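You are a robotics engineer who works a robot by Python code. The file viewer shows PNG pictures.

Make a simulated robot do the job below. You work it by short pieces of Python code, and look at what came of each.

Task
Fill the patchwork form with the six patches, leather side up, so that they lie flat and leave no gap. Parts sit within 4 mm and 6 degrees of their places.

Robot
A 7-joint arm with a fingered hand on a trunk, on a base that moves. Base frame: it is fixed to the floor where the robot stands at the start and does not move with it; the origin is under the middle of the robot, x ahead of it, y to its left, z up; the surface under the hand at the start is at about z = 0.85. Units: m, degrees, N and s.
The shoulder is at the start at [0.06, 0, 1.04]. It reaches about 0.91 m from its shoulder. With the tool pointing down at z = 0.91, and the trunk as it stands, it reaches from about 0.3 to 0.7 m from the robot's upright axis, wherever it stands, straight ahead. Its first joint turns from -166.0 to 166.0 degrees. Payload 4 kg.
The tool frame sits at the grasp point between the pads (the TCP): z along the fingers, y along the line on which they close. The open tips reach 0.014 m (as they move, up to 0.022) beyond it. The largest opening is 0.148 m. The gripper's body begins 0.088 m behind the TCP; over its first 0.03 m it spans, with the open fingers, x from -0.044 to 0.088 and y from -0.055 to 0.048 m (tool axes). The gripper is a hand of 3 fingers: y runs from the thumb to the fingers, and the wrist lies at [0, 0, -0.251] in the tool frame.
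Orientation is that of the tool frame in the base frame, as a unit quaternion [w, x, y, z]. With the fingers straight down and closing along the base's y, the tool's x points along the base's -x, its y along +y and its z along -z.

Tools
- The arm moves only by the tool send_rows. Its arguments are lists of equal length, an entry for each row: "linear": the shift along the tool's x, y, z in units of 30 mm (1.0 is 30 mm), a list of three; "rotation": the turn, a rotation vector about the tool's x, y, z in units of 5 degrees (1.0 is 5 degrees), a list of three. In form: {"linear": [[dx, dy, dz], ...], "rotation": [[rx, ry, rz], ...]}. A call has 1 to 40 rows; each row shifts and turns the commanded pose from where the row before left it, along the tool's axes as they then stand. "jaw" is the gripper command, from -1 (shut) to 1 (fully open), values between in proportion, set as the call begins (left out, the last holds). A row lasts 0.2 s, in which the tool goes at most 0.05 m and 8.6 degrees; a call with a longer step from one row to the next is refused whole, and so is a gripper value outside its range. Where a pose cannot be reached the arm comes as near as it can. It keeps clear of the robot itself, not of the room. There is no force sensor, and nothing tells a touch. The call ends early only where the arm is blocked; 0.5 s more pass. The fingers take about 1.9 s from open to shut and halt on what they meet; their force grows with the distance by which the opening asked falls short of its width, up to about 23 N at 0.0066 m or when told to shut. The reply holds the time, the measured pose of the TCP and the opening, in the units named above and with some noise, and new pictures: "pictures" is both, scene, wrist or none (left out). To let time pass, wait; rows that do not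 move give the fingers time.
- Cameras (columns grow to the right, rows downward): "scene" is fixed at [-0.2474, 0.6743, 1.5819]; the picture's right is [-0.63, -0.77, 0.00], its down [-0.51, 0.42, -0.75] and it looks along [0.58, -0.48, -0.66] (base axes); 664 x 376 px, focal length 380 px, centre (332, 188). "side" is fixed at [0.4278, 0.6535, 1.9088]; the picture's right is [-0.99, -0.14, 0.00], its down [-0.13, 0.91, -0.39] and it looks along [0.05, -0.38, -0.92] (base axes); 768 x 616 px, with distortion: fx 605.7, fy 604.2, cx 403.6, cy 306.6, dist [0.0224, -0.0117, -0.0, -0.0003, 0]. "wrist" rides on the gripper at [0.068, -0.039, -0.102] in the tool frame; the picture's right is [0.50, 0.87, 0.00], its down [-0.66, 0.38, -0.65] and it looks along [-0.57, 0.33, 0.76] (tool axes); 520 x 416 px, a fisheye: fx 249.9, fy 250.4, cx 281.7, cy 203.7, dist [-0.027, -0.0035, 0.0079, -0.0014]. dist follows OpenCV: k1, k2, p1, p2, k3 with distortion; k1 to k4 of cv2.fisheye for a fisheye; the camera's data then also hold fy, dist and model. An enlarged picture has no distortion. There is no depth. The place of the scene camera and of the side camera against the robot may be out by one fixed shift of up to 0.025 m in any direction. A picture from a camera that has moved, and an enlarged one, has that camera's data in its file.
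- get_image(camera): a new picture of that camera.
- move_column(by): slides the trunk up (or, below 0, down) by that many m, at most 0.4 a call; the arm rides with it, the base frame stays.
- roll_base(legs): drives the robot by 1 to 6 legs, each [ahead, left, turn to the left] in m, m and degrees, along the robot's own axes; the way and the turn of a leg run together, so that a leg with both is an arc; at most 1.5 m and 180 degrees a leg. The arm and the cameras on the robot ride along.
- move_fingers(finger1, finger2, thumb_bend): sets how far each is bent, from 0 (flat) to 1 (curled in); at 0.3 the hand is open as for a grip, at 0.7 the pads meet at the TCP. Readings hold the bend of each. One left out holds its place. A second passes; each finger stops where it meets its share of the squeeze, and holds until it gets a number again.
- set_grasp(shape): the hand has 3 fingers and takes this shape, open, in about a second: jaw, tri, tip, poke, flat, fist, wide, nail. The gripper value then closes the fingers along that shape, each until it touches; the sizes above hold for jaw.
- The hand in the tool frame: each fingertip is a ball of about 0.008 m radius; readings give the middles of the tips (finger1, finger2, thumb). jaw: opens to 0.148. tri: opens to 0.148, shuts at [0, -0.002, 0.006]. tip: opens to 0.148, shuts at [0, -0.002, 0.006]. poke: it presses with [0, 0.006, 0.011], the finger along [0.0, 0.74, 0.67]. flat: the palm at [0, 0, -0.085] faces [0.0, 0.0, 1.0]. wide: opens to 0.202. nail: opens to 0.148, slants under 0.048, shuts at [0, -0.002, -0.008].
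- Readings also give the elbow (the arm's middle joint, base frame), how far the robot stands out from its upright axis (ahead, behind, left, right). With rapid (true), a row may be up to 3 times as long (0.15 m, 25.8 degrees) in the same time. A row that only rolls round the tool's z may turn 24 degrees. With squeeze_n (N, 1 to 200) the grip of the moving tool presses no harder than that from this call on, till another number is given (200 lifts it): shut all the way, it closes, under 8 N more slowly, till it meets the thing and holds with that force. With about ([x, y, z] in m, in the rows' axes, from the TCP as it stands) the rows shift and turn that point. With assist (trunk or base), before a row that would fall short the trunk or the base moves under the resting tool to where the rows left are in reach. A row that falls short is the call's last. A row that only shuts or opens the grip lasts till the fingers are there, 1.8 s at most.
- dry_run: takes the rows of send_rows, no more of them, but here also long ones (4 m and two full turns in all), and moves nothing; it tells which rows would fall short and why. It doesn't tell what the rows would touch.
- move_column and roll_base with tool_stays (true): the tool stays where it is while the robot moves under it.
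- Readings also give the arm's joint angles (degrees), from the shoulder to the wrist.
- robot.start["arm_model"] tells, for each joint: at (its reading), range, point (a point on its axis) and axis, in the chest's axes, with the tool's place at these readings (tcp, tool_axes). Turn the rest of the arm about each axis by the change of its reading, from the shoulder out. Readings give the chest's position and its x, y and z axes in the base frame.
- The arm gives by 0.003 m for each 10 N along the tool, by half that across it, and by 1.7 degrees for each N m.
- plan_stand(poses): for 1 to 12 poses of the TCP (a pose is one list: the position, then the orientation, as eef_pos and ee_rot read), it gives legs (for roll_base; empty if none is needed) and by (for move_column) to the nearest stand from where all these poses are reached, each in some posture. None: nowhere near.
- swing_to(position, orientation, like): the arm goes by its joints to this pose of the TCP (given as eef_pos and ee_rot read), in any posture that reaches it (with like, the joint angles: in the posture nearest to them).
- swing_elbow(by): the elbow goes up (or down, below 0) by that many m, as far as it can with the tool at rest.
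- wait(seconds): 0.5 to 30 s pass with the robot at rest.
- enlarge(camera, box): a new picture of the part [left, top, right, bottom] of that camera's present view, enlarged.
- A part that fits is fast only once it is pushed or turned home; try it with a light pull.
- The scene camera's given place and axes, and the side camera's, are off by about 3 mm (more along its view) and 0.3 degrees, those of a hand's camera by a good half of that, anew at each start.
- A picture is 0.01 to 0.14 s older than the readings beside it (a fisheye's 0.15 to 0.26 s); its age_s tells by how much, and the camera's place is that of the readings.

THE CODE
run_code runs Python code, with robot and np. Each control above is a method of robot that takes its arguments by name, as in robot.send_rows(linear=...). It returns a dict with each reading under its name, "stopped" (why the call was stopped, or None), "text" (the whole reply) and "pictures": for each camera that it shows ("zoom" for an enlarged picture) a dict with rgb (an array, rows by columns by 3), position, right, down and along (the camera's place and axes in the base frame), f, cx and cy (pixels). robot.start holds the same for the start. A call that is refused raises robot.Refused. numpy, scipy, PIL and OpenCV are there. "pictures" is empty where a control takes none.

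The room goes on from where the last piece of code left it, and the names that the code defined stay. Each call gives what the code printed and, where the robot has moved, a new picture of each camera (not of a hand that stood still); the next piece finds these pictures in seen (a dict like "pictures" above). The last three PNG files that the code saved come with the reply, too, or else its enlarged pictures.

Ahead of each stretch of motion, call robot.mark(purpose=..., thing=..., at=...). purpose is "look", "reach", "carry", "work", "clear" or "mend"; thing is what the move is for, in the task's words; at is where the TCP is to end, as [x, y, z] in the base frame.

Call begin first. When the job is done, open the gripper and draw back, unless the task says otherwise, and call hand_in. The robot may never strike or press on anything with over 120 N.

Request:
begin()

```text
The code runs in /workdir/runs/start0.
t: 0.0
eef_pos: [0.456, 0.0073, 1.1357]
ee_rot: [0.0, 0.001, 1.0, 0.0]
finger_gap: 0.1477
shape: jaw
bend: [0.3, 0.3, 0.3]
fingertips: [[0.071, 0.0412, 0.0055], [-0.0706, 0.0408, 0.0055], [-0.0002, -0.0816, 0.0056]]
joint angles: [1.1, 5.9, 2.4, 87.8, -0.2, 86.3, -88.8]
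elbow: [0.1301, 0.0016, 1.3703]
trunk travel left (down, up): [-0.475, 0.115]
robot x, y, heading: [-0.0057, 0.0018, -0.0]
stands out: [0.539, 0.285, 0.342, 0.261]
chest position: [-0.0007, 0.0007, 1.0401]
chest axes: [[1.0, 0.0, 0.0], [0.0, 1.0, -0.0001], [0.0, 0.0001, 1.0]]
at 0 s; pictures: scene, wrist, side
```

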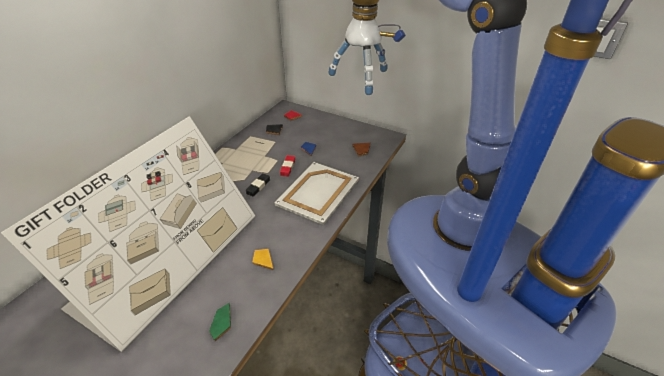

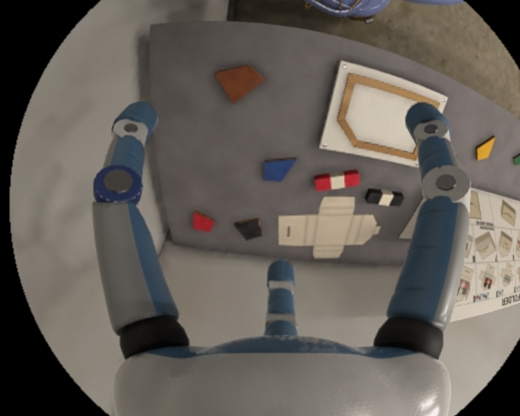

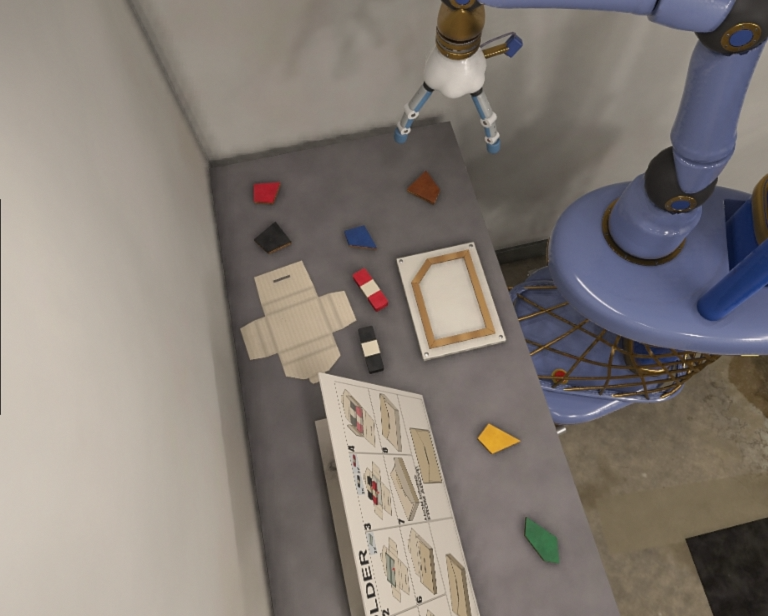

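```python
print(robot.start.keys())
for k,v in robot.start.items():
    if k not in ('pictures','text'): print(k,v)
for c,p in robot.start['pictures'].items():
    print(c,{k:v for k,v in p.items() if k!='rgb'})
r=robot.enlarge(camera='side',box=[385,235,515,365])
print(r['text']); print({k:v for k,v in r['pictures']['zoom'].items() if k!='rgb'}, r['pictures']['zoom']['rgb'].shape)
r=robot.enlarge(camera='side',box=[235,160,455,270])
r=robot.enlarge(camera='side',box=[450,410,600,580])
```

```text
dict_keys(['stopped', 'text', 't', 'eef_pos', 'ee_rot', 'finger_gap', 'shape', 'bend', 'fingertips', 'joint angles', 'elbow', 'trunk travel left (down, up)', 'robot x, y, heading', 'stands out', 'chest position', 'chest axes', 'pictures', 'arm_model'])
stopped None
t 0.0
eef_pos [0.456, 0.0073, 1.1357]
ee_rot [0.0, 0.001, 1.0, 0.0]
finger_gap 0.1477
shape jaw
bend [0.3, 0.3, 0.3]
fingertips [[0.071, 0.0412, 0.0055], [-0.0706, 0.0408, 0.0055], [-0.0002, -0.0816, 0.0056]]
joint angles [1.1, 5.9, 2.4, 87.8, -0.2, 86.3, -88.8]
elbow [0.1301, 0.0016, 1.3703]
trunk travel left (down, up) [-0.475, 0.115]
robot x, y, heading [-0.0057, 0.0018, -0.0]
stands out [0.539, 0.285, 0.342, 0.261]
chest position [-0.0007, 0.0007, 1.0401]
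chest axes [[1.0, 0.0, 0.0], [0.0, 1.0, -0.0001], [0.0, 0.0001, 1.0]]
arm_model {'at': [1.12, 5.91, 2.35, 87.8, -0.24, 86.3, -88.76], 'range': [[-164.0, 164.0], [-84.0, 118.0], [-147.0, 147.0], [2.0, 147.0], [-164.0, 164.0], [-115.0, 115.0], [-172.0, 172.0]], 'point': [[0.06, -0.0001, -0.1617], [0.06, -0.0001, 0.0002], [0.0704, -0.0003, 0.1006], [0.1309, 0.0, 0.3313], [0.2365, 0.0021, 0.361], [0.4559, 0.0069, 0.3468], [0.4559, 0.0069, 0.2768]], 'axis': [[0.0, 0.0001, -1.0], [0.0195, 0.9998, 0.0001], [0.1029, -0.0021, 0.9947], [-0.0213, 0.9998, 0.0043], [0.9977, 0.0216, -0.0645], [-0.0216, 0.9998, 0.0001], [0.0001, 0.0001, -1.0]], 'slides': [False, False, False, False, False, False, False], 'tcp': [0.4559, 0.0069, 0.0961], 'tool_axes': [[-1.0, 0.0, -0.0001], [0.0, 1.0, 0.0001], [0.0001, 0.0001, -1.0]]}
scene {'position': array([-0.2474,  0.6743,  1.5819]), 'right': array([-0.6335, -0.7737,  0.    ]), 'down': array([-0.5078,  0.4158, -0.7545]), 'along': array([ 0.5838, -0.478 , -0.6563]), 'f': 379.6, 'cx': 332.0, 'cy': 188.0, 'age_s': 0.022}
wrist {'position': array([ 0.3895, -0.0312,  1.2381]), 'right': array([-4.996e-01,  8.662e-01,  8.000e-04]), 'down': array([0.6556, 0.3776, 0.654 ]), 'along': array([ 0.5662,  0.3273, -0.7565]), 'f': 249.9, 'cx': 281.7, 'cy': 203.7, 'fy': 250.4, 'dist': array([-0.027 , -0.0035,  0.0079, -0.0014]), 'model': 'fisheye', 'age_s': 0.223}
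side {'position': array([0.4278, 0.6535, 1.9088]), 'right': array([-0.9904, -0.138 ,  0.    ]), 'down': array([-0.1272,  0.9129, -0.3879]), 'along': array([ 0.0535, -0.3841, -0.9217]), 'f': 605.7, 'cx': 403.6, 'cy': 306.6, 'fy': 604.2, 'dist': array([ 0.0224, -0.0117, -0.    , -0.0003,  0.    ]), 'model': 'radial', 'age_s': 0.038}
4.71 times; it has an f, cx and cy of its own
{'position': array([0.4278, 0.6535, 1.9088]), 'right': array([-0.9904, -0.138 ,  0.    ]), 'down': array([-0.1272,  0.9129, -0.3879]), 'along': array([ 0.0535, -0.3841, -0.9217]), 'f': 2855.8, 'cx': 165.3, 'cy': 338.4, 'age_s': 0.038} (614, 768, 3)
at 0 s; pictures: 002_zoom.png, 003_zoom.png, 004_zoom.png
```

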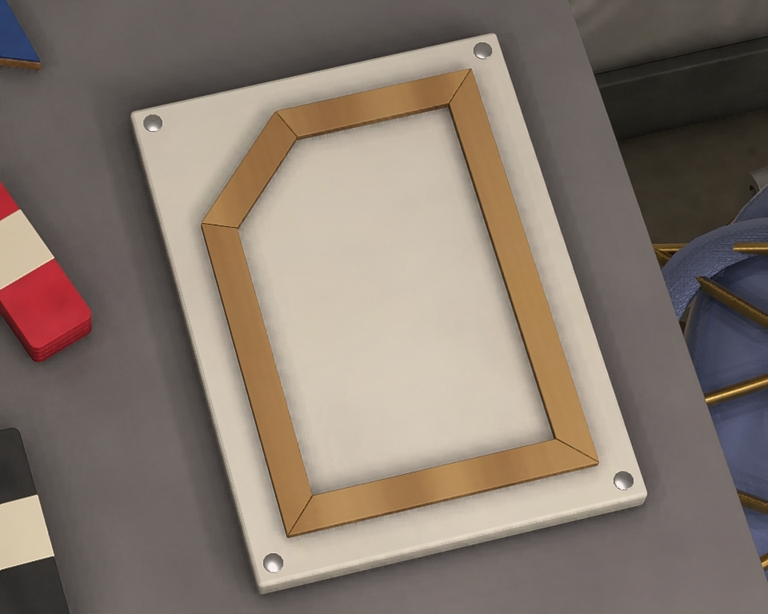

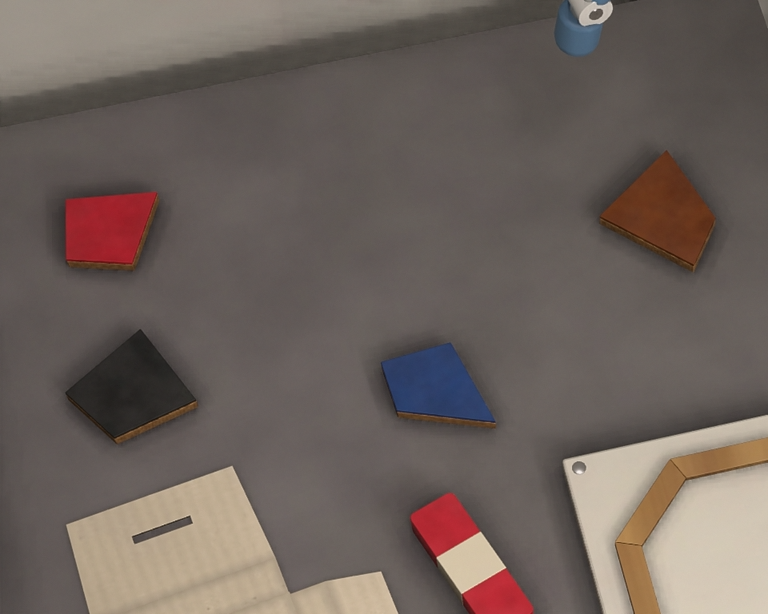

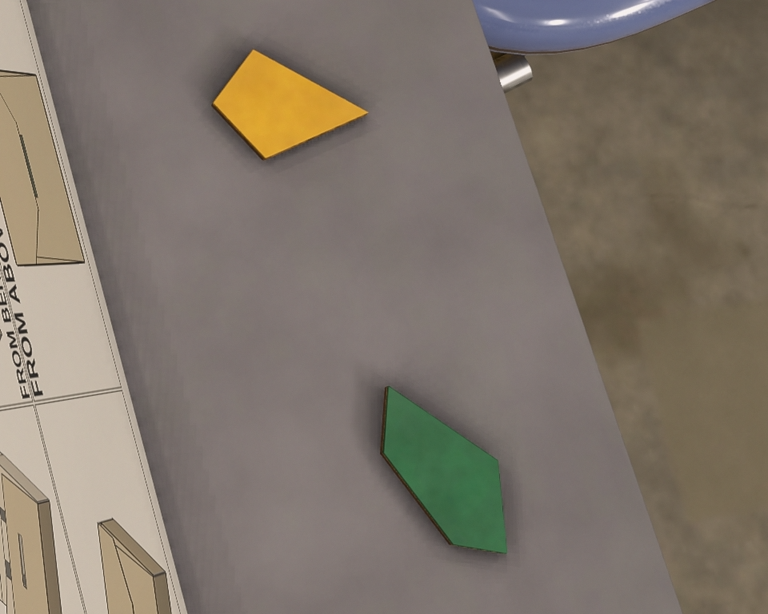

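```python
import cv2, pickle, os
from PIL import Image
Z={}
cs={'side':{'red':(266,192),'black':(273,238),'blue':(360,237),'brown':(424,187),'yellow':(498,438),'green':(542,540),'form':(451,300)},
    'scene':{'red':(292,115),'black':(274,128),'blue':(309,148),'brown':(361,148),'yellow':(263,258),'green':(220,321),'form':(317,192)}}
for cam in cs:
    for n,(u,v) in cs[cam].items():
        if cam=='side': w,h=(64,51) if n!='form' else (80,64)
        else: w,h=(55,31) if n!='form' else (60,34)
        r=robot.enlarge(camera=cam,box=[u-w,v-h,u+w,v+h])
        Z[cam,n]=r['pictures']['zoom']
        print(cam,n,r['text'],Z[cam,n]['rgb'].shape,Z[cam,n]['f'])
def tile(ims,nc):
    rows=[]
    h=max(i.shape[0] for i in ims); w=max(i.shape[1] for i in ims)
    ims=[np.pad(i,((0,h-i.shape[0]),(0,w-i.shape[1]),(0,0))) for i in ims]
    while len(ims)%nc: ims.append(np.zeros_like(ims[0]))
    return np.vstack([np.hstack(ims[i:i+nc]) for i in range(0,len(ims),nc)])
names=['red','black','blue','brown','yellow','green']
def crop(z,s):
    H,W=z['rgb'].shape[:2]; return z['rgb'][H//2-s:H//2+s,W//2-s:W//2+s]
Image.fromarray(tile([crop(Z['side',n],200) for n in names],3)).save('a.png')
Image.fromarray(tile([crop(Z['scene',n],150) for n in names],3)).save('b.png')
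Image.fromarray(Z['scene','form']['rgb']).save('c.png')
```

```text
side red 6.02 times; it has an f, cx and cy of its own (614, 768, 3) 3646.8
side black 6.02 times; it has an f, cx and cy of its own (614, 768, 3) 3643.8
side blue 6.01 times; it has an f, cx and cy of its own (614, 768, 3) 3637.3
side brown 6.00 times; it has an f, cx and cy of its own (614, 768, 3) 3634.9
side yellow 6.01 times; it has an f, cx and cy of its own (614, 768, 3) 3639.7
side green 6.02 times; it has an f, cx and cy of its own (614, 768, 3) 3646.8
side form 4.79 times; it has an f, cx and cy of its own (614, 768, 3) 2900.4
scene red 6.04 times; it has an f, cx and cy of its own (376, 664, 3) 2291.4
scene black 6.04 times; it has an f, cx and cy of its own (376, 664, 3) 2291.4
scene blue 6.04 times; it has an f, cx and cy of its own (376, 664, 3) 2291.4
scene brown 6.04 times; it has an f, cx and cy of its own (376, 664, 3) 2291.4
scene yellow 6.04 times; it has an f, cx and cy of its own (376, 664, 3) 2291.4
scene green 6.04 times; it has an f, cx and cy of its own (376, 664, 3) 2291.4
scene form 5.53 times; it has an f, cx and cy of its own (376, 664, 3) 2098.9
at 0 s; pictures: a.png, b.png, c.png
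```

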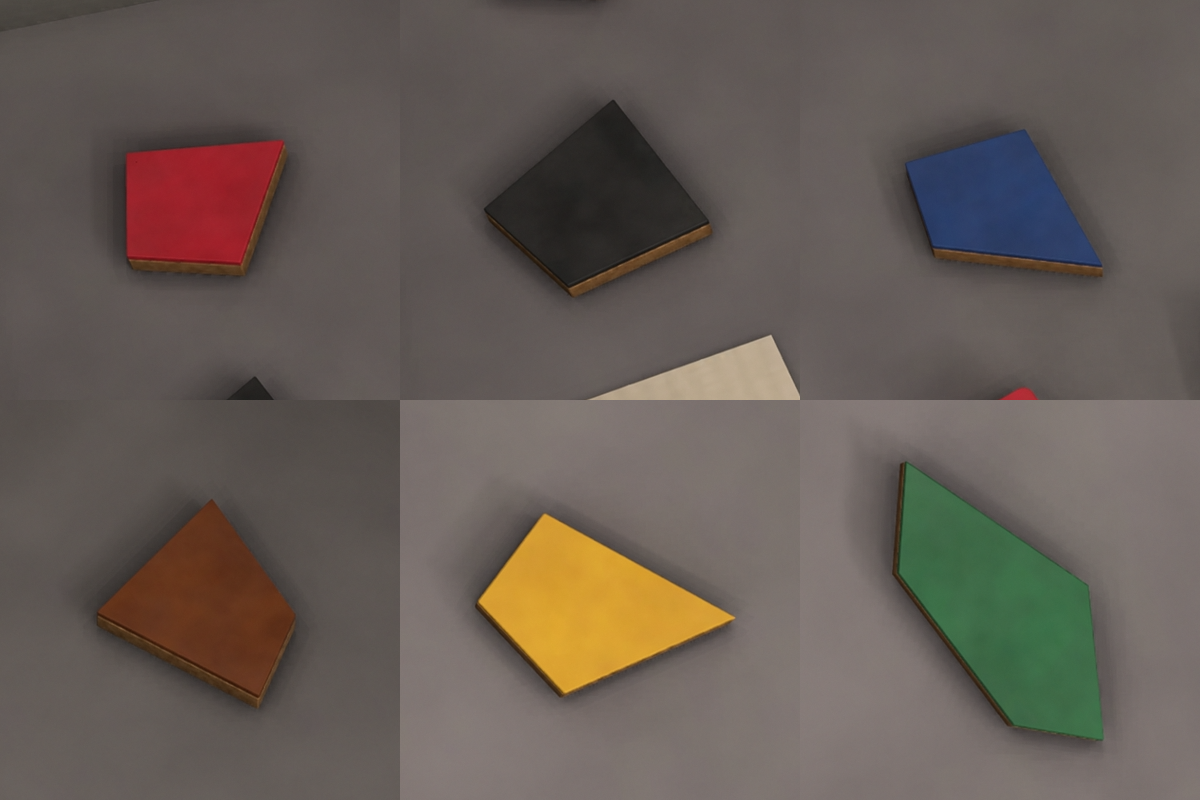

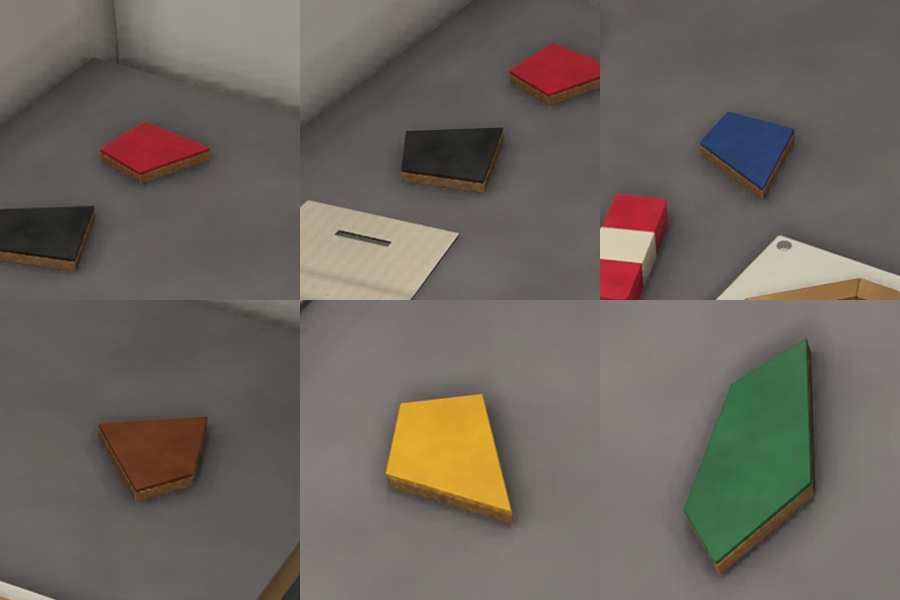

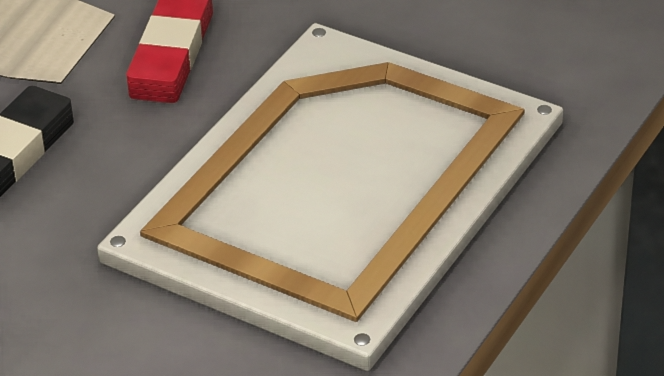

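```python
from scipy import ndimage, optimize
from scipy.spatial.transform import Rotation as Rot
np.set_printoptions(precision=4,suppress=True,linewidth=160)
def ray(c,uv):
    uv=np.atleast_2d(np.array(uv,float))
    x=(uv[:,0]-c['cx'])/c['f']; y=(uv[:,1]-c['cy'])/c.get('fy',c['f'])
    if c.get('model')=='fisheye':
        td=np.hypot(x,y); k=c['dist']; t=td.copy()
        for _ in range(20): t=td/(1+k[0]*t**2+k[1]*t**4+k[2]*t**6+k[3]*t**8)
        s=np.sin(t)/np.maximum(td,1e-9); v=np.c_[x*s,y*s,np.cos(t)]
    elif c.get('model')=='radial':
        K=np.eye(3); p=cv2.undistortPoints(np.c_[x,y].reshape(-1,1,2),K,np.array(c['dist'])).reshape(-1,2); v=np.c_[p,np.ones(len(p))]
    else: v=np.c_[x,y,np.ones(len(x))]
    d=v@np.array([c['right'],c['down'],c['along']]); return d/np.linalg.norm(d,axis=1)[:,None]
def proj(c,P):
    P=np.atleast_2d(np.array(P,float)); v=(P-c['position'])@np.linalg.inv(np.array([c['right'],c['down'],c['along']]))
    if c.get('model')=='fisheye':
        r=np.hypot(v[:,0],v[:,1]); t=np.arctan2(r,v[:,2]); k=c['dist']
        td=t*(1+k[0]*t**2+k[1]*t**4+k[2]*t**6+k[3]*t**8); x=v[:,0]/r*td; y=v[:,1]/r*td
    else:
        x=v[:,0]/v[:,2]; y=v[:,1]/v[:,2]
        if c.get('model')=='radial':
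            k=c['dist']; r2=x*x+y*y; f=1+k[0]*r2+k[1]*r2**2+k[4]*r2**3
            x,y=x*f+2*k[2]*x*y+k[3]*(r2+2*x*x), y*f+k[2]*(r2+2*y*y)+2*k[3]*x*y
    return np.c_[x*c['f']+c['cx'],y*c.get('fy',c['f'])+c['cy']]
def onz(c,uv,z):
    d=ray(c,uv); t=(z-c['position'][2])/d[:,2]; return c['position']+d*t[:,None]
def tri(obs):
    A=np.zeros((3,3)); b=np.zeros(3)
    for c,uv in obs:
        d=ray(c,uv)[0]; M=np.eye(3)-np.outer(d,d); A+=M; b+=M@c['position']
    X=np.linalg.solve(A,b)
    e=[np.linalg.norm(np.cross(X-c['position'],ray(c,uv)[0])) for c,uv in obs]
    return X,max(e)
sideP={'red':[(127,154),(284,140),(243,263),(127,257)],
'black':[(613,100),(709,221),(569,287),(485,210)],
'blue':[(906,163),(1025,129),(1102,266),(932,247)],
'brown':[(212,499),(295,615),(259,696),(97,612)],
'yellow':[(545,514),(735,618),(563,694),(477,601)],
'green':[(906,461),(1088,585),(1103,740),(1013,725),(899,571)]}
sceneP={'red':[(145,122),(209,148),(139,171),(101,149)],
'black':[(502,128),(484,180),(402,170),(406,131)],
'blue':[(729,112),(794,129),(762,187),(701,145)],
'brown':[(207,417),(193,473),(135,489),(98,424)],
'yellow':[(482,394),(512,512),(386,473),(401,403)],
'green':[(807,339),(811,482),(717,562),(684,512),(731,385)]}
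UV={}
for i,n in enumerate(names):
    UV['side',n]=np.array(sideP[n],float)-[400*(i%3),400*(i//3)]+[384-200,307-200]
    UV['scene',n]=np.array(sceneP[n],float)-[300*(i%3),300*(i//3)]+[332-150,188-150]
for n in names:
    print(n)
    for a,b in zip(UV['side',n],UV['scene',n]):
        X,e=tri([(Z['side',n],a),(Z['scene',n],b)]); print('  ',X,round(e*1000,1))
Image.fromarray(cv2.resize(Z['side','form']['rgb'],None,fx=1.5,fy=1.5,interpolation=cv2.INTER_CUBIC)).save('a.png')
Image.fromarray(cv2.resize(Z['scene','form']['rgb'],None,fx=2,fy=2,interpolation=cv2.INTER_CUBIC)).save('b.png')
```

```text
red
   [ 0.8267 -0.0067  0.8683] 0.8
   [ 0.7751 -0.0187  0.869 ] 0.5
   [0.7776 0.0314 0.8704] 0.8
   [0.8174 0.0325 0.8678] 1.1
black
   [0.765  0.0725 0.8679] 0.6
   [0.724  0.1124 0.8684] 0.9
   [0.7639 0.142  0.8675] 0.8
   [0.7969 0.1187 0.8685] 0.8
blue
   [0.6259 0.0742 0.8675] 0.8
   [0.5892 0.0568 0.8682] 0.6
   [0.5561 0.1039 0.8692] 0.9
   [0.6124 0.1029 0.8654] 0.6
brown
   [ 0.4845 -0.0894  0.8682] 0.6
   [ 0.4508 -0.0467  0.8683] 0.8
   [ 0.4591 -0.0127  0.869 ] 0.6
   [ 0.5174 -0.0385  0.8683] 0.5
yellow
   [0.3125 0.4159 0.8674] 0.6
   [0.2564 0.4377 0.8664] 0.6
   [0.3031 0.4657 0.8665] 0.6
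   [0.3295 0.4432 0.8668] 0.5
green
   [0.2397 0.5586 0.8662] 0.4
   [0.1896 0.5834 0.8665] 0.4
   [0.184  0.6208 0.8661] 0.8
   [0.2075 0.6209 0.8652] 0.3
   [0.2399 0.5873 0.8664] 0.0
at 0 s; pictures: a.png, b.png
```

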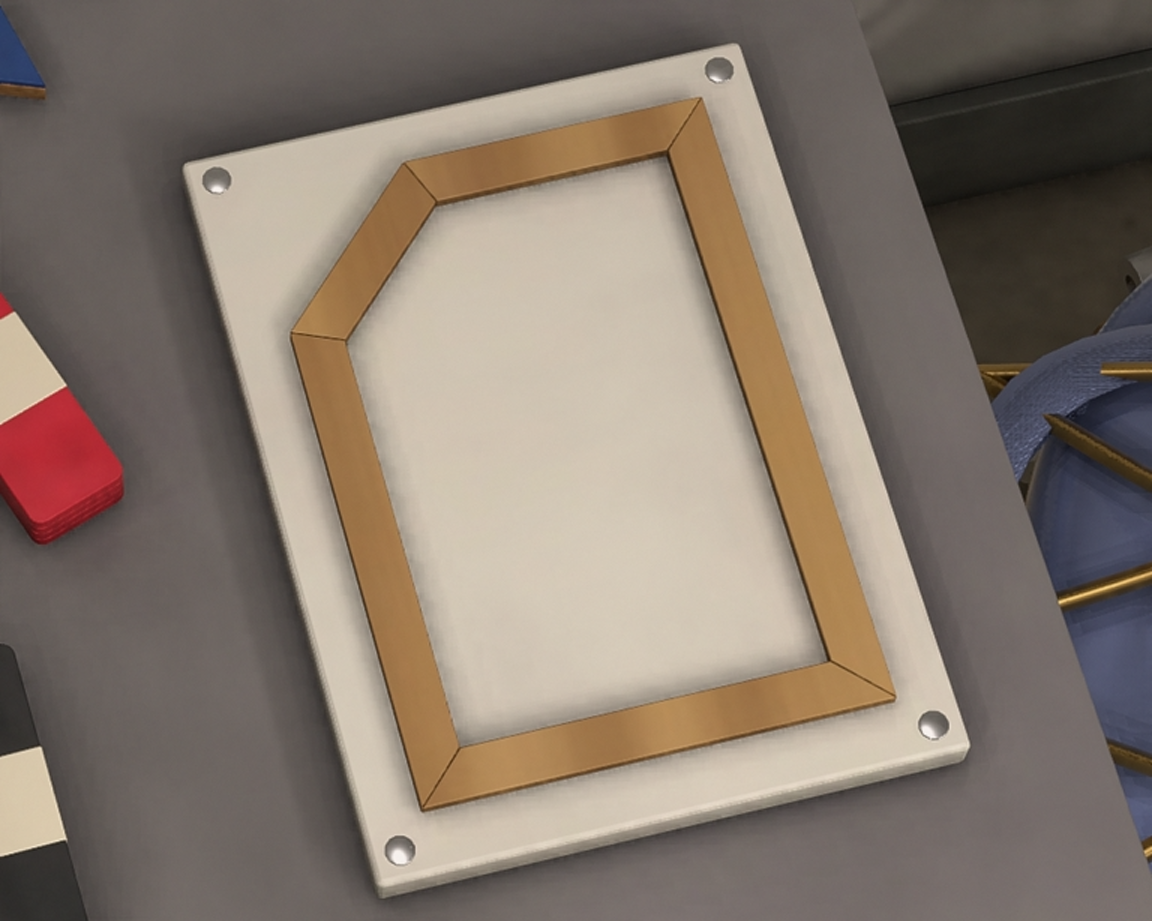

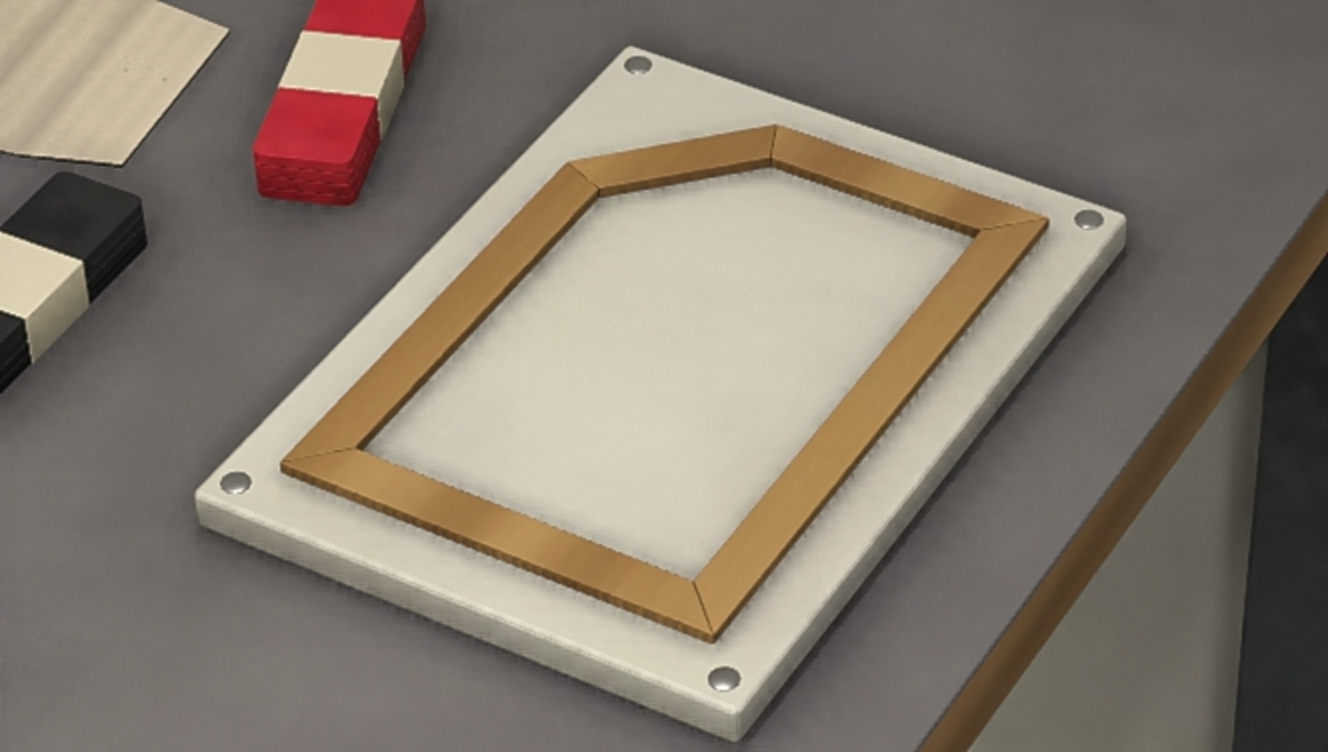

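```python
fs=np.array([(669,151),(829,660),(459,747),(346,340),(437,202)])/1.5
fc=np.array([(979,231),(694,581),(357,448),(599,191),(772,160)])/2
fso=np.array([(702,97),(895,695),(423,806),(291,333),(405,162)])/1.5
fco=np.array([(1048,218),(713,635),(281,463),(569,162),(777,124)])/2
ss=np.array([(719,69),(933,724),(400,850),(216,180)])/1.5
sc=np.array([(1088,219),(723,678),(235,482),(637,64)])/2
for A,B in((fs,fc),(fso,fco),(ss,sc)):
    for a,b in zip(A,B):
        X,e=tri([(Z['side','form'],a),(Z['scene','form'],b)]); print('  ',X,round(e*1000,1))
    print()
def ccw(P):
    a=np.sum(P[:,0]*np.roll(P[:,1],-1)-P[:,1]*np.roll(P[:,0],-1))/2
    return (P if a>0 else P[::-1]),abs(a)
def desc(P):
    P,a=ccw(P); E=np.roll(P,-1,0)-P; L=np.linalg.norm(E,axis=1); th=np.degrees(np.arctan2(E[:,1],E[:,0]))
    ang=180-((th-np.roll(th,1))%360)
    print('  area',round(a*1e6),'len',np.round(L*1000,1),'ang',np.round(ang,1)); return a
tot=0
for n in names:
    print(n); tot+=desc(onz(Z['side',n],UV['side',n],0.8675)[:,:2])
print(tot*1e6)
desc(onz(Z['side','form'],fs,0.872)[:,:2])
```

```text
[0.3874 0.104  0.8754] 0.3
   [0.3325 0.2422 0.8737] 0.5
   [0.423  0.2784 0.8737] 0.7
   [0.4658 0.1704 0.8739] 0.3
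   [0.4469 0.1266 0.8737] 0.6

   [0.3802 0.0862 0.875 ] 0.5
   [0.3152 0.2497 0.8738] 0.2
   [0.4301 0.2957 0.874 ] 0.3
   [0.4802 0.1701 0.8744] 0.8
   [0.4568 0.1168 0.8752] 0.5

   [0.3764 0.0752 0.8714] 0.4
   [0.3047 0.2551 0.871 ] 0.3
   [0.4344 0.3069 0.871 ] 0.4
   [0.5063 0.1271 0.8715] 0.5

red
  area 2049 len [39.  49.8 53.  41. ] ang [98.9 98.  72.5 90.6]
black
  area 2558 len [41.  49.6 57.2 56.2] ang [ 90.7 107.4  81.5  80.4]
blue
  area 1985 len [55.7 57.4 40.8 32.7] ang [114.3  55.6  98.9  91.2]
brown
  area 2641 len [63.6 34.5 54.5 60.6] ang [ 80.7  80.2 128.   71. ]
yellow
  area 1851 len [34.7 54.3 60.1 32.3] ang [ 98.7 108.4  52.5 100.3]
green
  area 2056 len [46.6 23.6 38.1 55.8 28.1] ang [136.2 134.3  80.8 124.5  64.1]
13139.841113466153
  area 14099 len [ 47.5 116.7  97.6 149.9  64.2] ang [135.  135.1  89.7  90.4  89.8]
at 0 s; pictures: none, as the robot has not moved
```

```python
def refine(img,P,half=4,iters=2,mode='grad',trim=0.12):
    I=ndimage.gaussian_filter(img.astype(float),(0.8,0.8,0))
    P=np.array(P,float); n=len(P)
    for it in range(iters):
        cen=P.mean(0); lines=[]
        for i in range(n):
            a,b=P[i],P[(i+1)%n]; d=(b-a)/np.linalg.norm(b-a); nr=np.array([d[1],-d[0]])
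            if nr@(a-cen)<0: nr=-nr
            ts=np.linspace(trim,1-trim,40); s=np.arange(-half,half+.01,0.25)
            pts=a+ts[:,None,None]*(b-a)+s[None,:,None]*nr
            prof=np.stack([ndimage.map_coordinates(I[...,k],[pts[...,1],pts[...,0]],order=1) for k in range(3)],-1)
            prof=ndimage.uniform_filter1d(prof,5,axis=0,mode='nearest')
            g=np.linalg.norm(np.gradient(prof,axis=1),axis=2)
            if mode=='grad':
                g=g*np.exp(-(s/(half*1.0))**2/2)
            j=np.argmax(g,1); off=s[j]
            w=np.ones(len(ts))
            for _ in range(5):
                co=np.polyfit(ts,off,1,w=w); res=off-np.polyval(co,ts); w=1/np.maximum(np.abs(res),0.3)**0.5
            lines.append((a+co[1]*nr,b+(co[0]+co[1])*nr))
        Q=[]
        for i in range(n):
            (a,b),(c,d)=lines[i-1],lines[i]
            t=np.linalg.solve(np.array([b-a,c-d]).T,c-a); Q.append(a+t[0]*(b-a))
        P=np.array(Q); half=max(2,half-1)
    return P
UVr={}
ims=[]
for n in names:
    for cam in('side','scene'):
        UVr[cam,n]=refine(Z[cam,n]['rgb'],UV[cam,n],half=3)
    im=cv2.resize(crop(Z['side',n],150),None,fx=2,fy=2,interpolation=cv2.INTER_CUBIC)
    for p in UVr['side',n]: cv2.circle(im,tuple(np.round((p-[384-150,307-150])*2+0.5).astype(int).tolist()),2,(0,255,255),-1)
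    ims.append(im)
    print(n,np.round([tri([(Z['side',n],a),(Z['scene',n],b)])[0][2] for a,b in zip(UVr['side',n],UVr['scene',n])],4))
Image.fromarray(tile(ims,3)).save('a.png')
fsr=refine(Z['side','form']['rgb'],fs,half=3); print(fsr-fs)
fsor=refine(Z['side','form']['rgb'],fso,half=3); print(fsor-fso)
PW={n:ccw(onz(Z['side',n],UVr['side',n],0.8675)[:,:2])[0] for n in names}
for n in names: print(n); desc(PW[n])
F=ccw(onz(Z['side','form'],fs,0.874)[:,:2])[0]; desc(F); print(F)
desc(onz(Z['side','form'],fsr,0.874)[:,:2]);
try:
    import shapely; print(shapely.__version__)
except Exception as e: print(e)
```

```text
red [0.8693 0.8692 0.8691 0.869 ]
black [0.8682 0.8669 0.8666 0.8682]
blue [0.8686 0.8686 0.8683 0.868 ]
brown [0.8689 0.8689 0.8683 0.8687]
yellow [0.8672 0.867  0.8671 0.8672]
green [0.8672 0.8676 0.8651 0.8666 0.8671]
[[-1.39   -2.6994]
 [ 1.0312 -0.1959]
 [ 0.0723 -0.6144]
 [-0.1225  1.6369]
 [-2.3147  4.3883]]
[[-0.3683 -1.2797]
 [ 1.1978  1.1632]
 [-2.6044  1.7594]
 [-2.4086 -0.0067]
 [-1.6796 -0.8037]]
red
  area 2051 len [38.6 49.8 53.3 41.3] ang [98.9 98.9 72.1 90.2]
black
  area 2647 len [42.2 50.1 58.5 57. ] ang [ 90.  108.1  81.1  80.8]
blue
  area 2011 len [55.9 58.  41.  33.2] ang [115.4  55.2  99.3  90.1]
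brown
  area 2688 len [64.  35.6 55.  60.2] ang [ 82.3  79.2 127.4  71.1]
yellow
  area 1857 len [34.8 54.1 60.6 32.3] ang [ 99.4 108.9  52.6  99.2]
green
  area 2054 len [46.5 23.6 38.4 55.4 27.8] ang [135.1 135.4  80.4 123.7  65.4]
  area 14044 len [ 47.4 116.5  97.4 149.6  64.1] ang [135.  135.1  89.7  90.4  89.8]
[[0.4471 0.1273]
 [0.4658 0.1708]
 [0.4231 0.2792]
 [0.3327 0.2429]
 [0.3875 0.1036]]
  area 14034 len [ 45.8 115.6  97.7 151.   65.4] ang [137.5 135.1  90.   90.   87.4]
No module named 'shapely'
at 0 s; pictures: a.png
```

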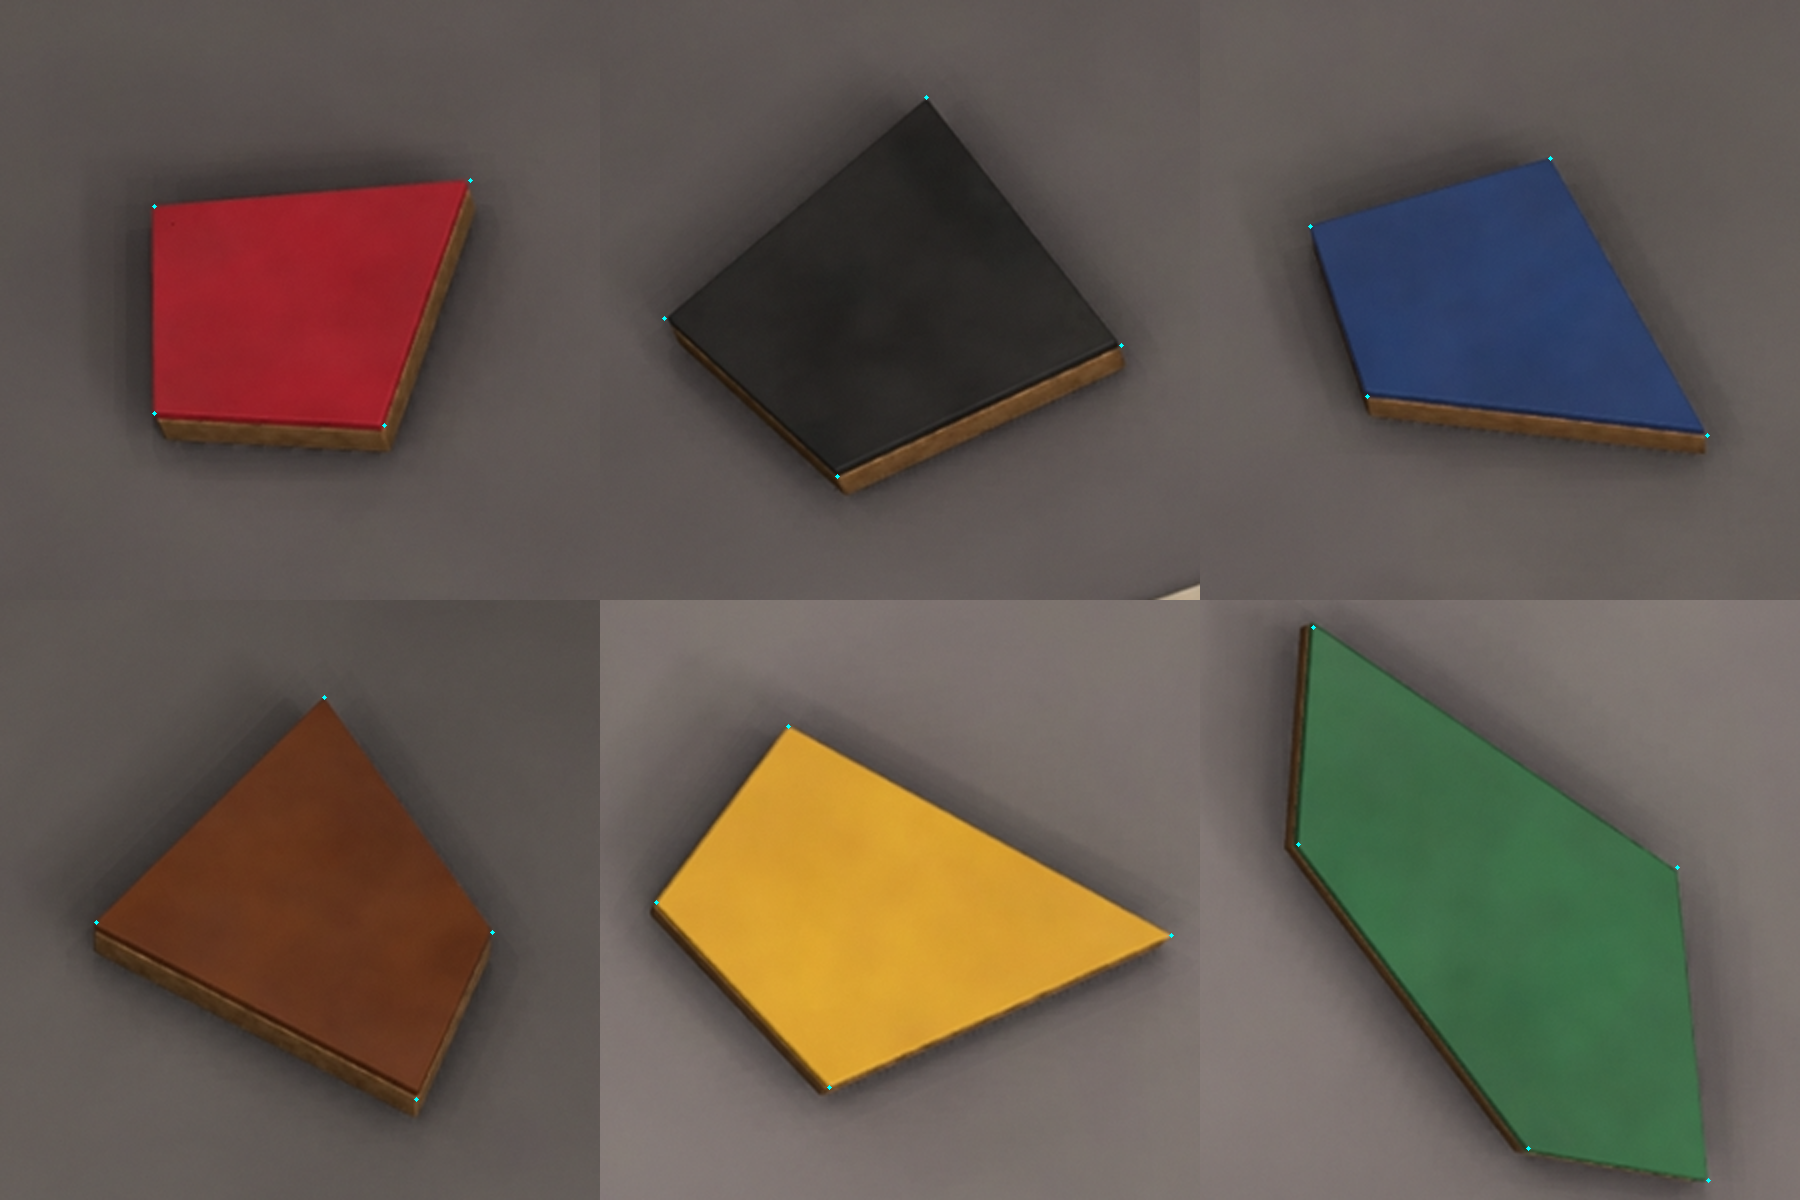

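```python
# top faces: for black/brown the near edges snapped to the leather's lower edge -> use corrected corners
UVr['side','black']=np.array([(926.5-600,97.5),(1118-600,341),(837.5-600,472),(667-600,318)])/2+[384-150,307-150]
UVr['side','brown']=np.array([(324,697.5-600),(491,931-600),(417,1092-600),(96,922-600)])/2+[384-150,307-150]
ZT={'red':.8688,'black':.8682,'blue':.8682,'brown':.8686,'yellow':.8671,'green':.8667}
PW={n:ccw(onz(Z['side',n],UVr['side',n],ZT[n])[:,:2])[0] for n in names}
for n in names: print(n); desc(PW[n])
def R2(a): return np.array([[np.cos(a),-np.sin(a)],[np.sin(a),np.cos(a)]])
def centroid(P):
    Q=np.roll(P,-1,0); c=P[:,0]*Q[:,1]-P[:,1]*Q[:,0]; return ((P+Q)*c[:,None]).sum(0)/(3*c.sum())
C0={n:centroid(PW[n]) for n in names}
SH={n:PW[n]-C0[n] for n in names}
def place(n,p): return SH[n]@R2(p[2]).T+p[:2]
def edge_ang(P,i): d=P[(i+1)%len(P)]-P[i]; return np.arctan2(d[1],d[0])
def init(n,e,fe,dist):
    a=edge_ang(F,fe)-edge_ang(SH[n],e); d=F[(fe+1)%5]-F[fe]; d/=np.linalg.norm(d)
    return np.r_[F[fe]+d*dist-R2(a)@SH[n][e],a]
T0={'green':init('green',0,0,0),'yellow':init('yellow',3,1,.025),'black':init('black',3,1,.059),'red':init('red',3,3,0),'brown':init('brown',0,3,.043),'blue':init('blue',3,4,0)}
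COL={'red':(200,30,40),'black':(40,40,40),'blue':(40,70,160),'brown':(130,65,25),'yellow':(230,170,40),'green':(50,130,70)}
def draw(T,fn=None,extra=None,S=5000,Fp=None):
    Fp=F if Fp is None else Fp
    im=np.full((1000,1000,3),235,np.uint8); c=Fp.mean(0)
    px=lambda P:np.round((np.c_[-(np.atleast_2d(P)-c)[:,1],-(np.atleast_2d(P)-c)[:,0]]*S+500)).astype(np.int32)
    cv2.polylines(im,[px(Fp)],True,(0,0,0),1,cv2.LINE_AA)
    for n,p in T.items():
        P=place(n,p); cv2.fillPoly(im,[px(P)],COL[n],cv2.LINE_AA)
        for i in range(len(P)):
            m=(P[i]+P[(i+1)%len(P)])/2*0.8+0.2*p[:2]; cv2.putText(im,'e%d'%i,tuple((px(m)[0]+[-12,6]).tolist()),0,0.6,(255,255,255),2)
    if extra: extra(im,px)
    if fn: Image.fromarray(im).save(fn)
    return im
draw(T0,'a.png');
```

```text
red
  area 2046 len [38.6 49.7 53.3 41.2] ang [98.9 98.9 72.1 90.2]
black
  area 2577 len [41.3 49.6 57.4 56.7] ang [ 89.9 108.   81.5  80.5]
blue
  area 2008 len [55.8 58.  40.9 33.2] ang [115.4  55.2  99.3  90.1]
brown
  area 2627 len [63.3 34.4 54.7 60.1] ang [ 81.3  80.3 127.4  71. ]
yellow
  area 1858 len [34.8 54.1 60.7 32.3] ang [ 99.4 108.9  52.6  99.2]
green
  area 2057 len [46.5 23.6 38.4 55.4 27.8] ang [135.1 135.4  80.4 123.7  65.4]
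at 0 s; pictures: a.png
```

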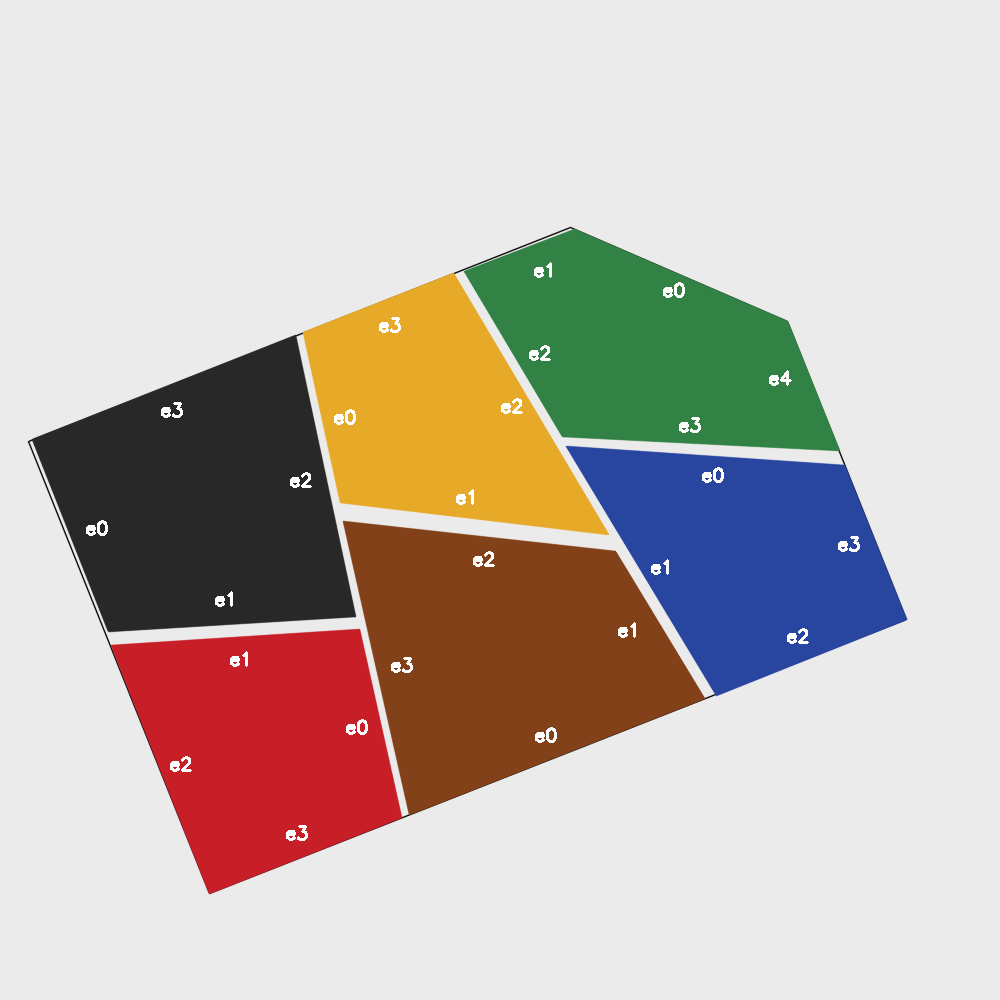

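```python
Zh_side=robot.enlarge(camera='side',box=[380,55,516,164])['pictures']['zoom']
Zh_scene=robot.enlarge(camera='scene',box=[305,35,420,100])['pictures']['zoom']
def q2R(q): return Rot.from_quat([q[1],q[2],q[3],q[0]]).as_matrix()
def R2q(R): q=Rot.from_matrix(R).as_quat(); return [float(q[3]),float(q[0]),float(q[1]),float(q[2])]
st=robot.start
tips=np.array(st['eef_pos'])+np.array(st['fingertips'])@q2R(st['ee_rot']).T
print(tips); print(proj(Zh_side,tips)); print(proj(Zh_scene,tips))
Image.fromarray(Zh_side['rgb']).save('a.png'); Image.fromarray(cv2.resize(Zh_scene['rgb'],None,fx=2,fy=2,interpolation=cv2.INTER_CUBIC)).save('b.png')
W0=robot.enlarge(camera='wrist',box=[300,40,480,184])['pictures']['zoom']
Image.fromarray(W0['rgb']).save('c.png'); print({k:v for k,v in W0.items() if k!='rgb'})
```

```text
[[ 0.3851  0.0486  1.1302]
 [ 0.5267  0.048   1.1302]
 [ 0.456  -0.0743  1.1301]]
[[587.8203 536.7419]
 [ 81.7312 477.2076]
 [381.7509 166.3529]]
[[345.3835 337.4576]
 [143.8177 229.727 ]
 [430.8044 209.6987]]
{'position': array([ 0.3895, -0.0312,  1.2381]), 'right': array([-0.4996,  0.8662,  0.0008]), 'down': array([0.6556, 0.3776, 0.654 ]), 'along': array([ 0.5662,  0.3273, -0.7565]), 'f': 403.7, 'cx': -29.8, 'cy': 502.2, 'age_s': 0.223}
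at 0 s; pictures: a.png, b.png, c.png
```

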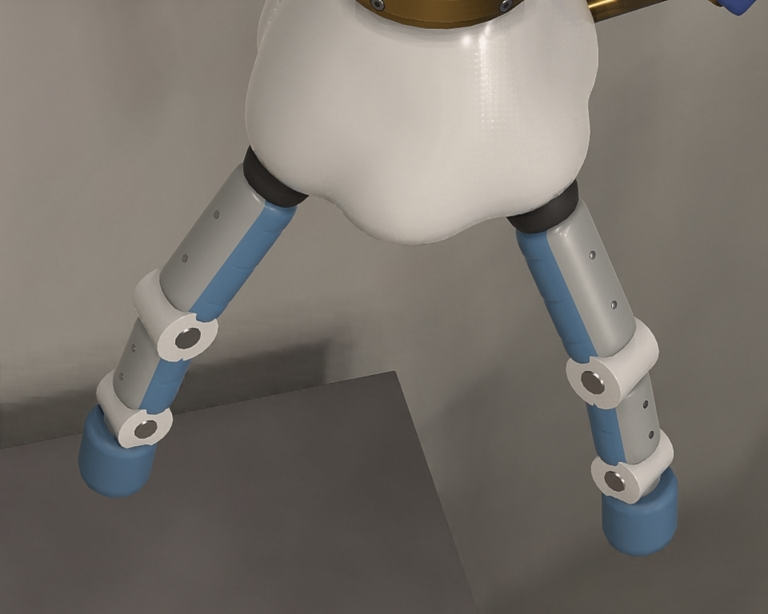

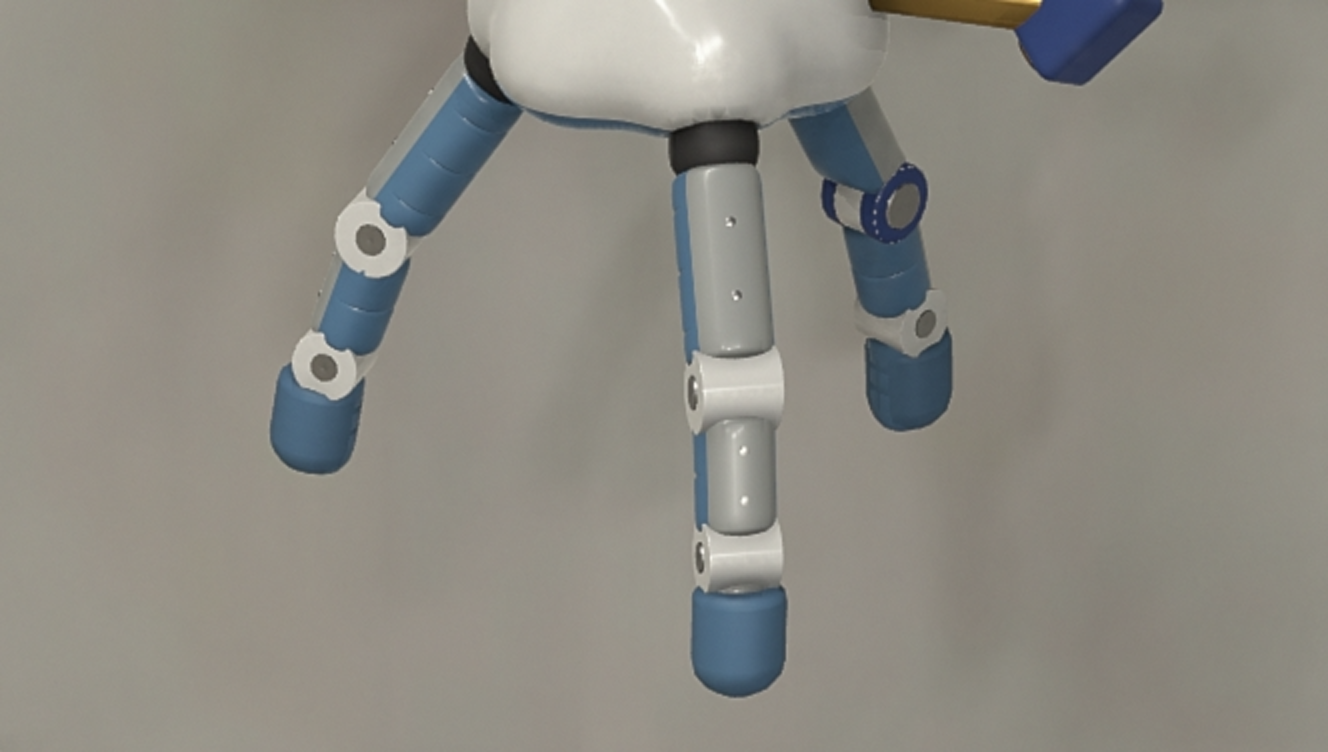

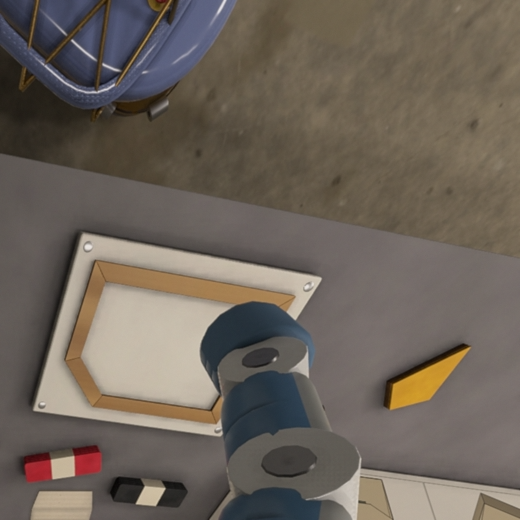

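```python
X1,e1=tri([(Zh_side,(640,522)),(Zh_scene,(369.5,329))]); X2,e2=tri([(Zh_side,(117,464)),(Zh_scene,(158,219))])
print(X1-tips[0],e1,X2-tips[1],e2)
sh0=(X1-tips[0]+X2-tips[1])/2
wc=st['pictures']['wrist']
WZ={}
for n in names+['form']:
    P=np.r_[C0[n],ZT[n]] if n!='form' else np.r_[F.mean(0),.874]
    u,v=proj(wc,P-sh0)[0]; w=44 if n!='form' else 75
    try:
        WZ[n]=robot.enlarge(camera='wrist',box=[int(max(0,u-w)),int(v-w),int(min(520,u+w)),int(v+w)])['pictures']['zoom']
    except Exception as e: print(n,e); continue
    print(n,u,v,WZ[n]['f'],WZ[n]['rgb'].shape)
ims=[]
for n in WZ:
    im=WZ[n]['rgb'].copy()
    P=np.c_[PW[n],np.full(len(PW[n]),ZT[n])] if n!='form' else np.c_[F,np.full(5,.874)]
    for p in proj(WZ[n],P-sh0): cv2.circle(im,tuple(np.round(p).astype(int).tolist()),2,(0,255,255),-1)
    ims.append(im)
Image.fromarray(tile(ims,4)).save('a.png')
```

```text
[-0.0134 -0.0006  0.0088] 0.00044712370850835464 [-0.0102  0.0002  0.0086] 0.0005723119493242864
red 203.07666874297857 223.47493602247025 1256.4 (520, 520, 3)
black 250.46241046444771 229.83673003619566 1391.6 (520, 520, 3)
blue 277.9946067118942 169.31685810510606 1405.7 (520, 520, 3)
brown 238.4450270337799 80.52897301378584 989.7 (520, 520, 3)
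yellow 486.0734407737035 147.86002207766046 581.5 (520, 520, 3)
green 523.5968031537278 156.43191243764642 862.2 (520, 520, 3)
form 384.1503867658896 119.14564982990275 524.9 (520, 520, 3)
at 0 s; pictures: none, as the robot has not moved
```

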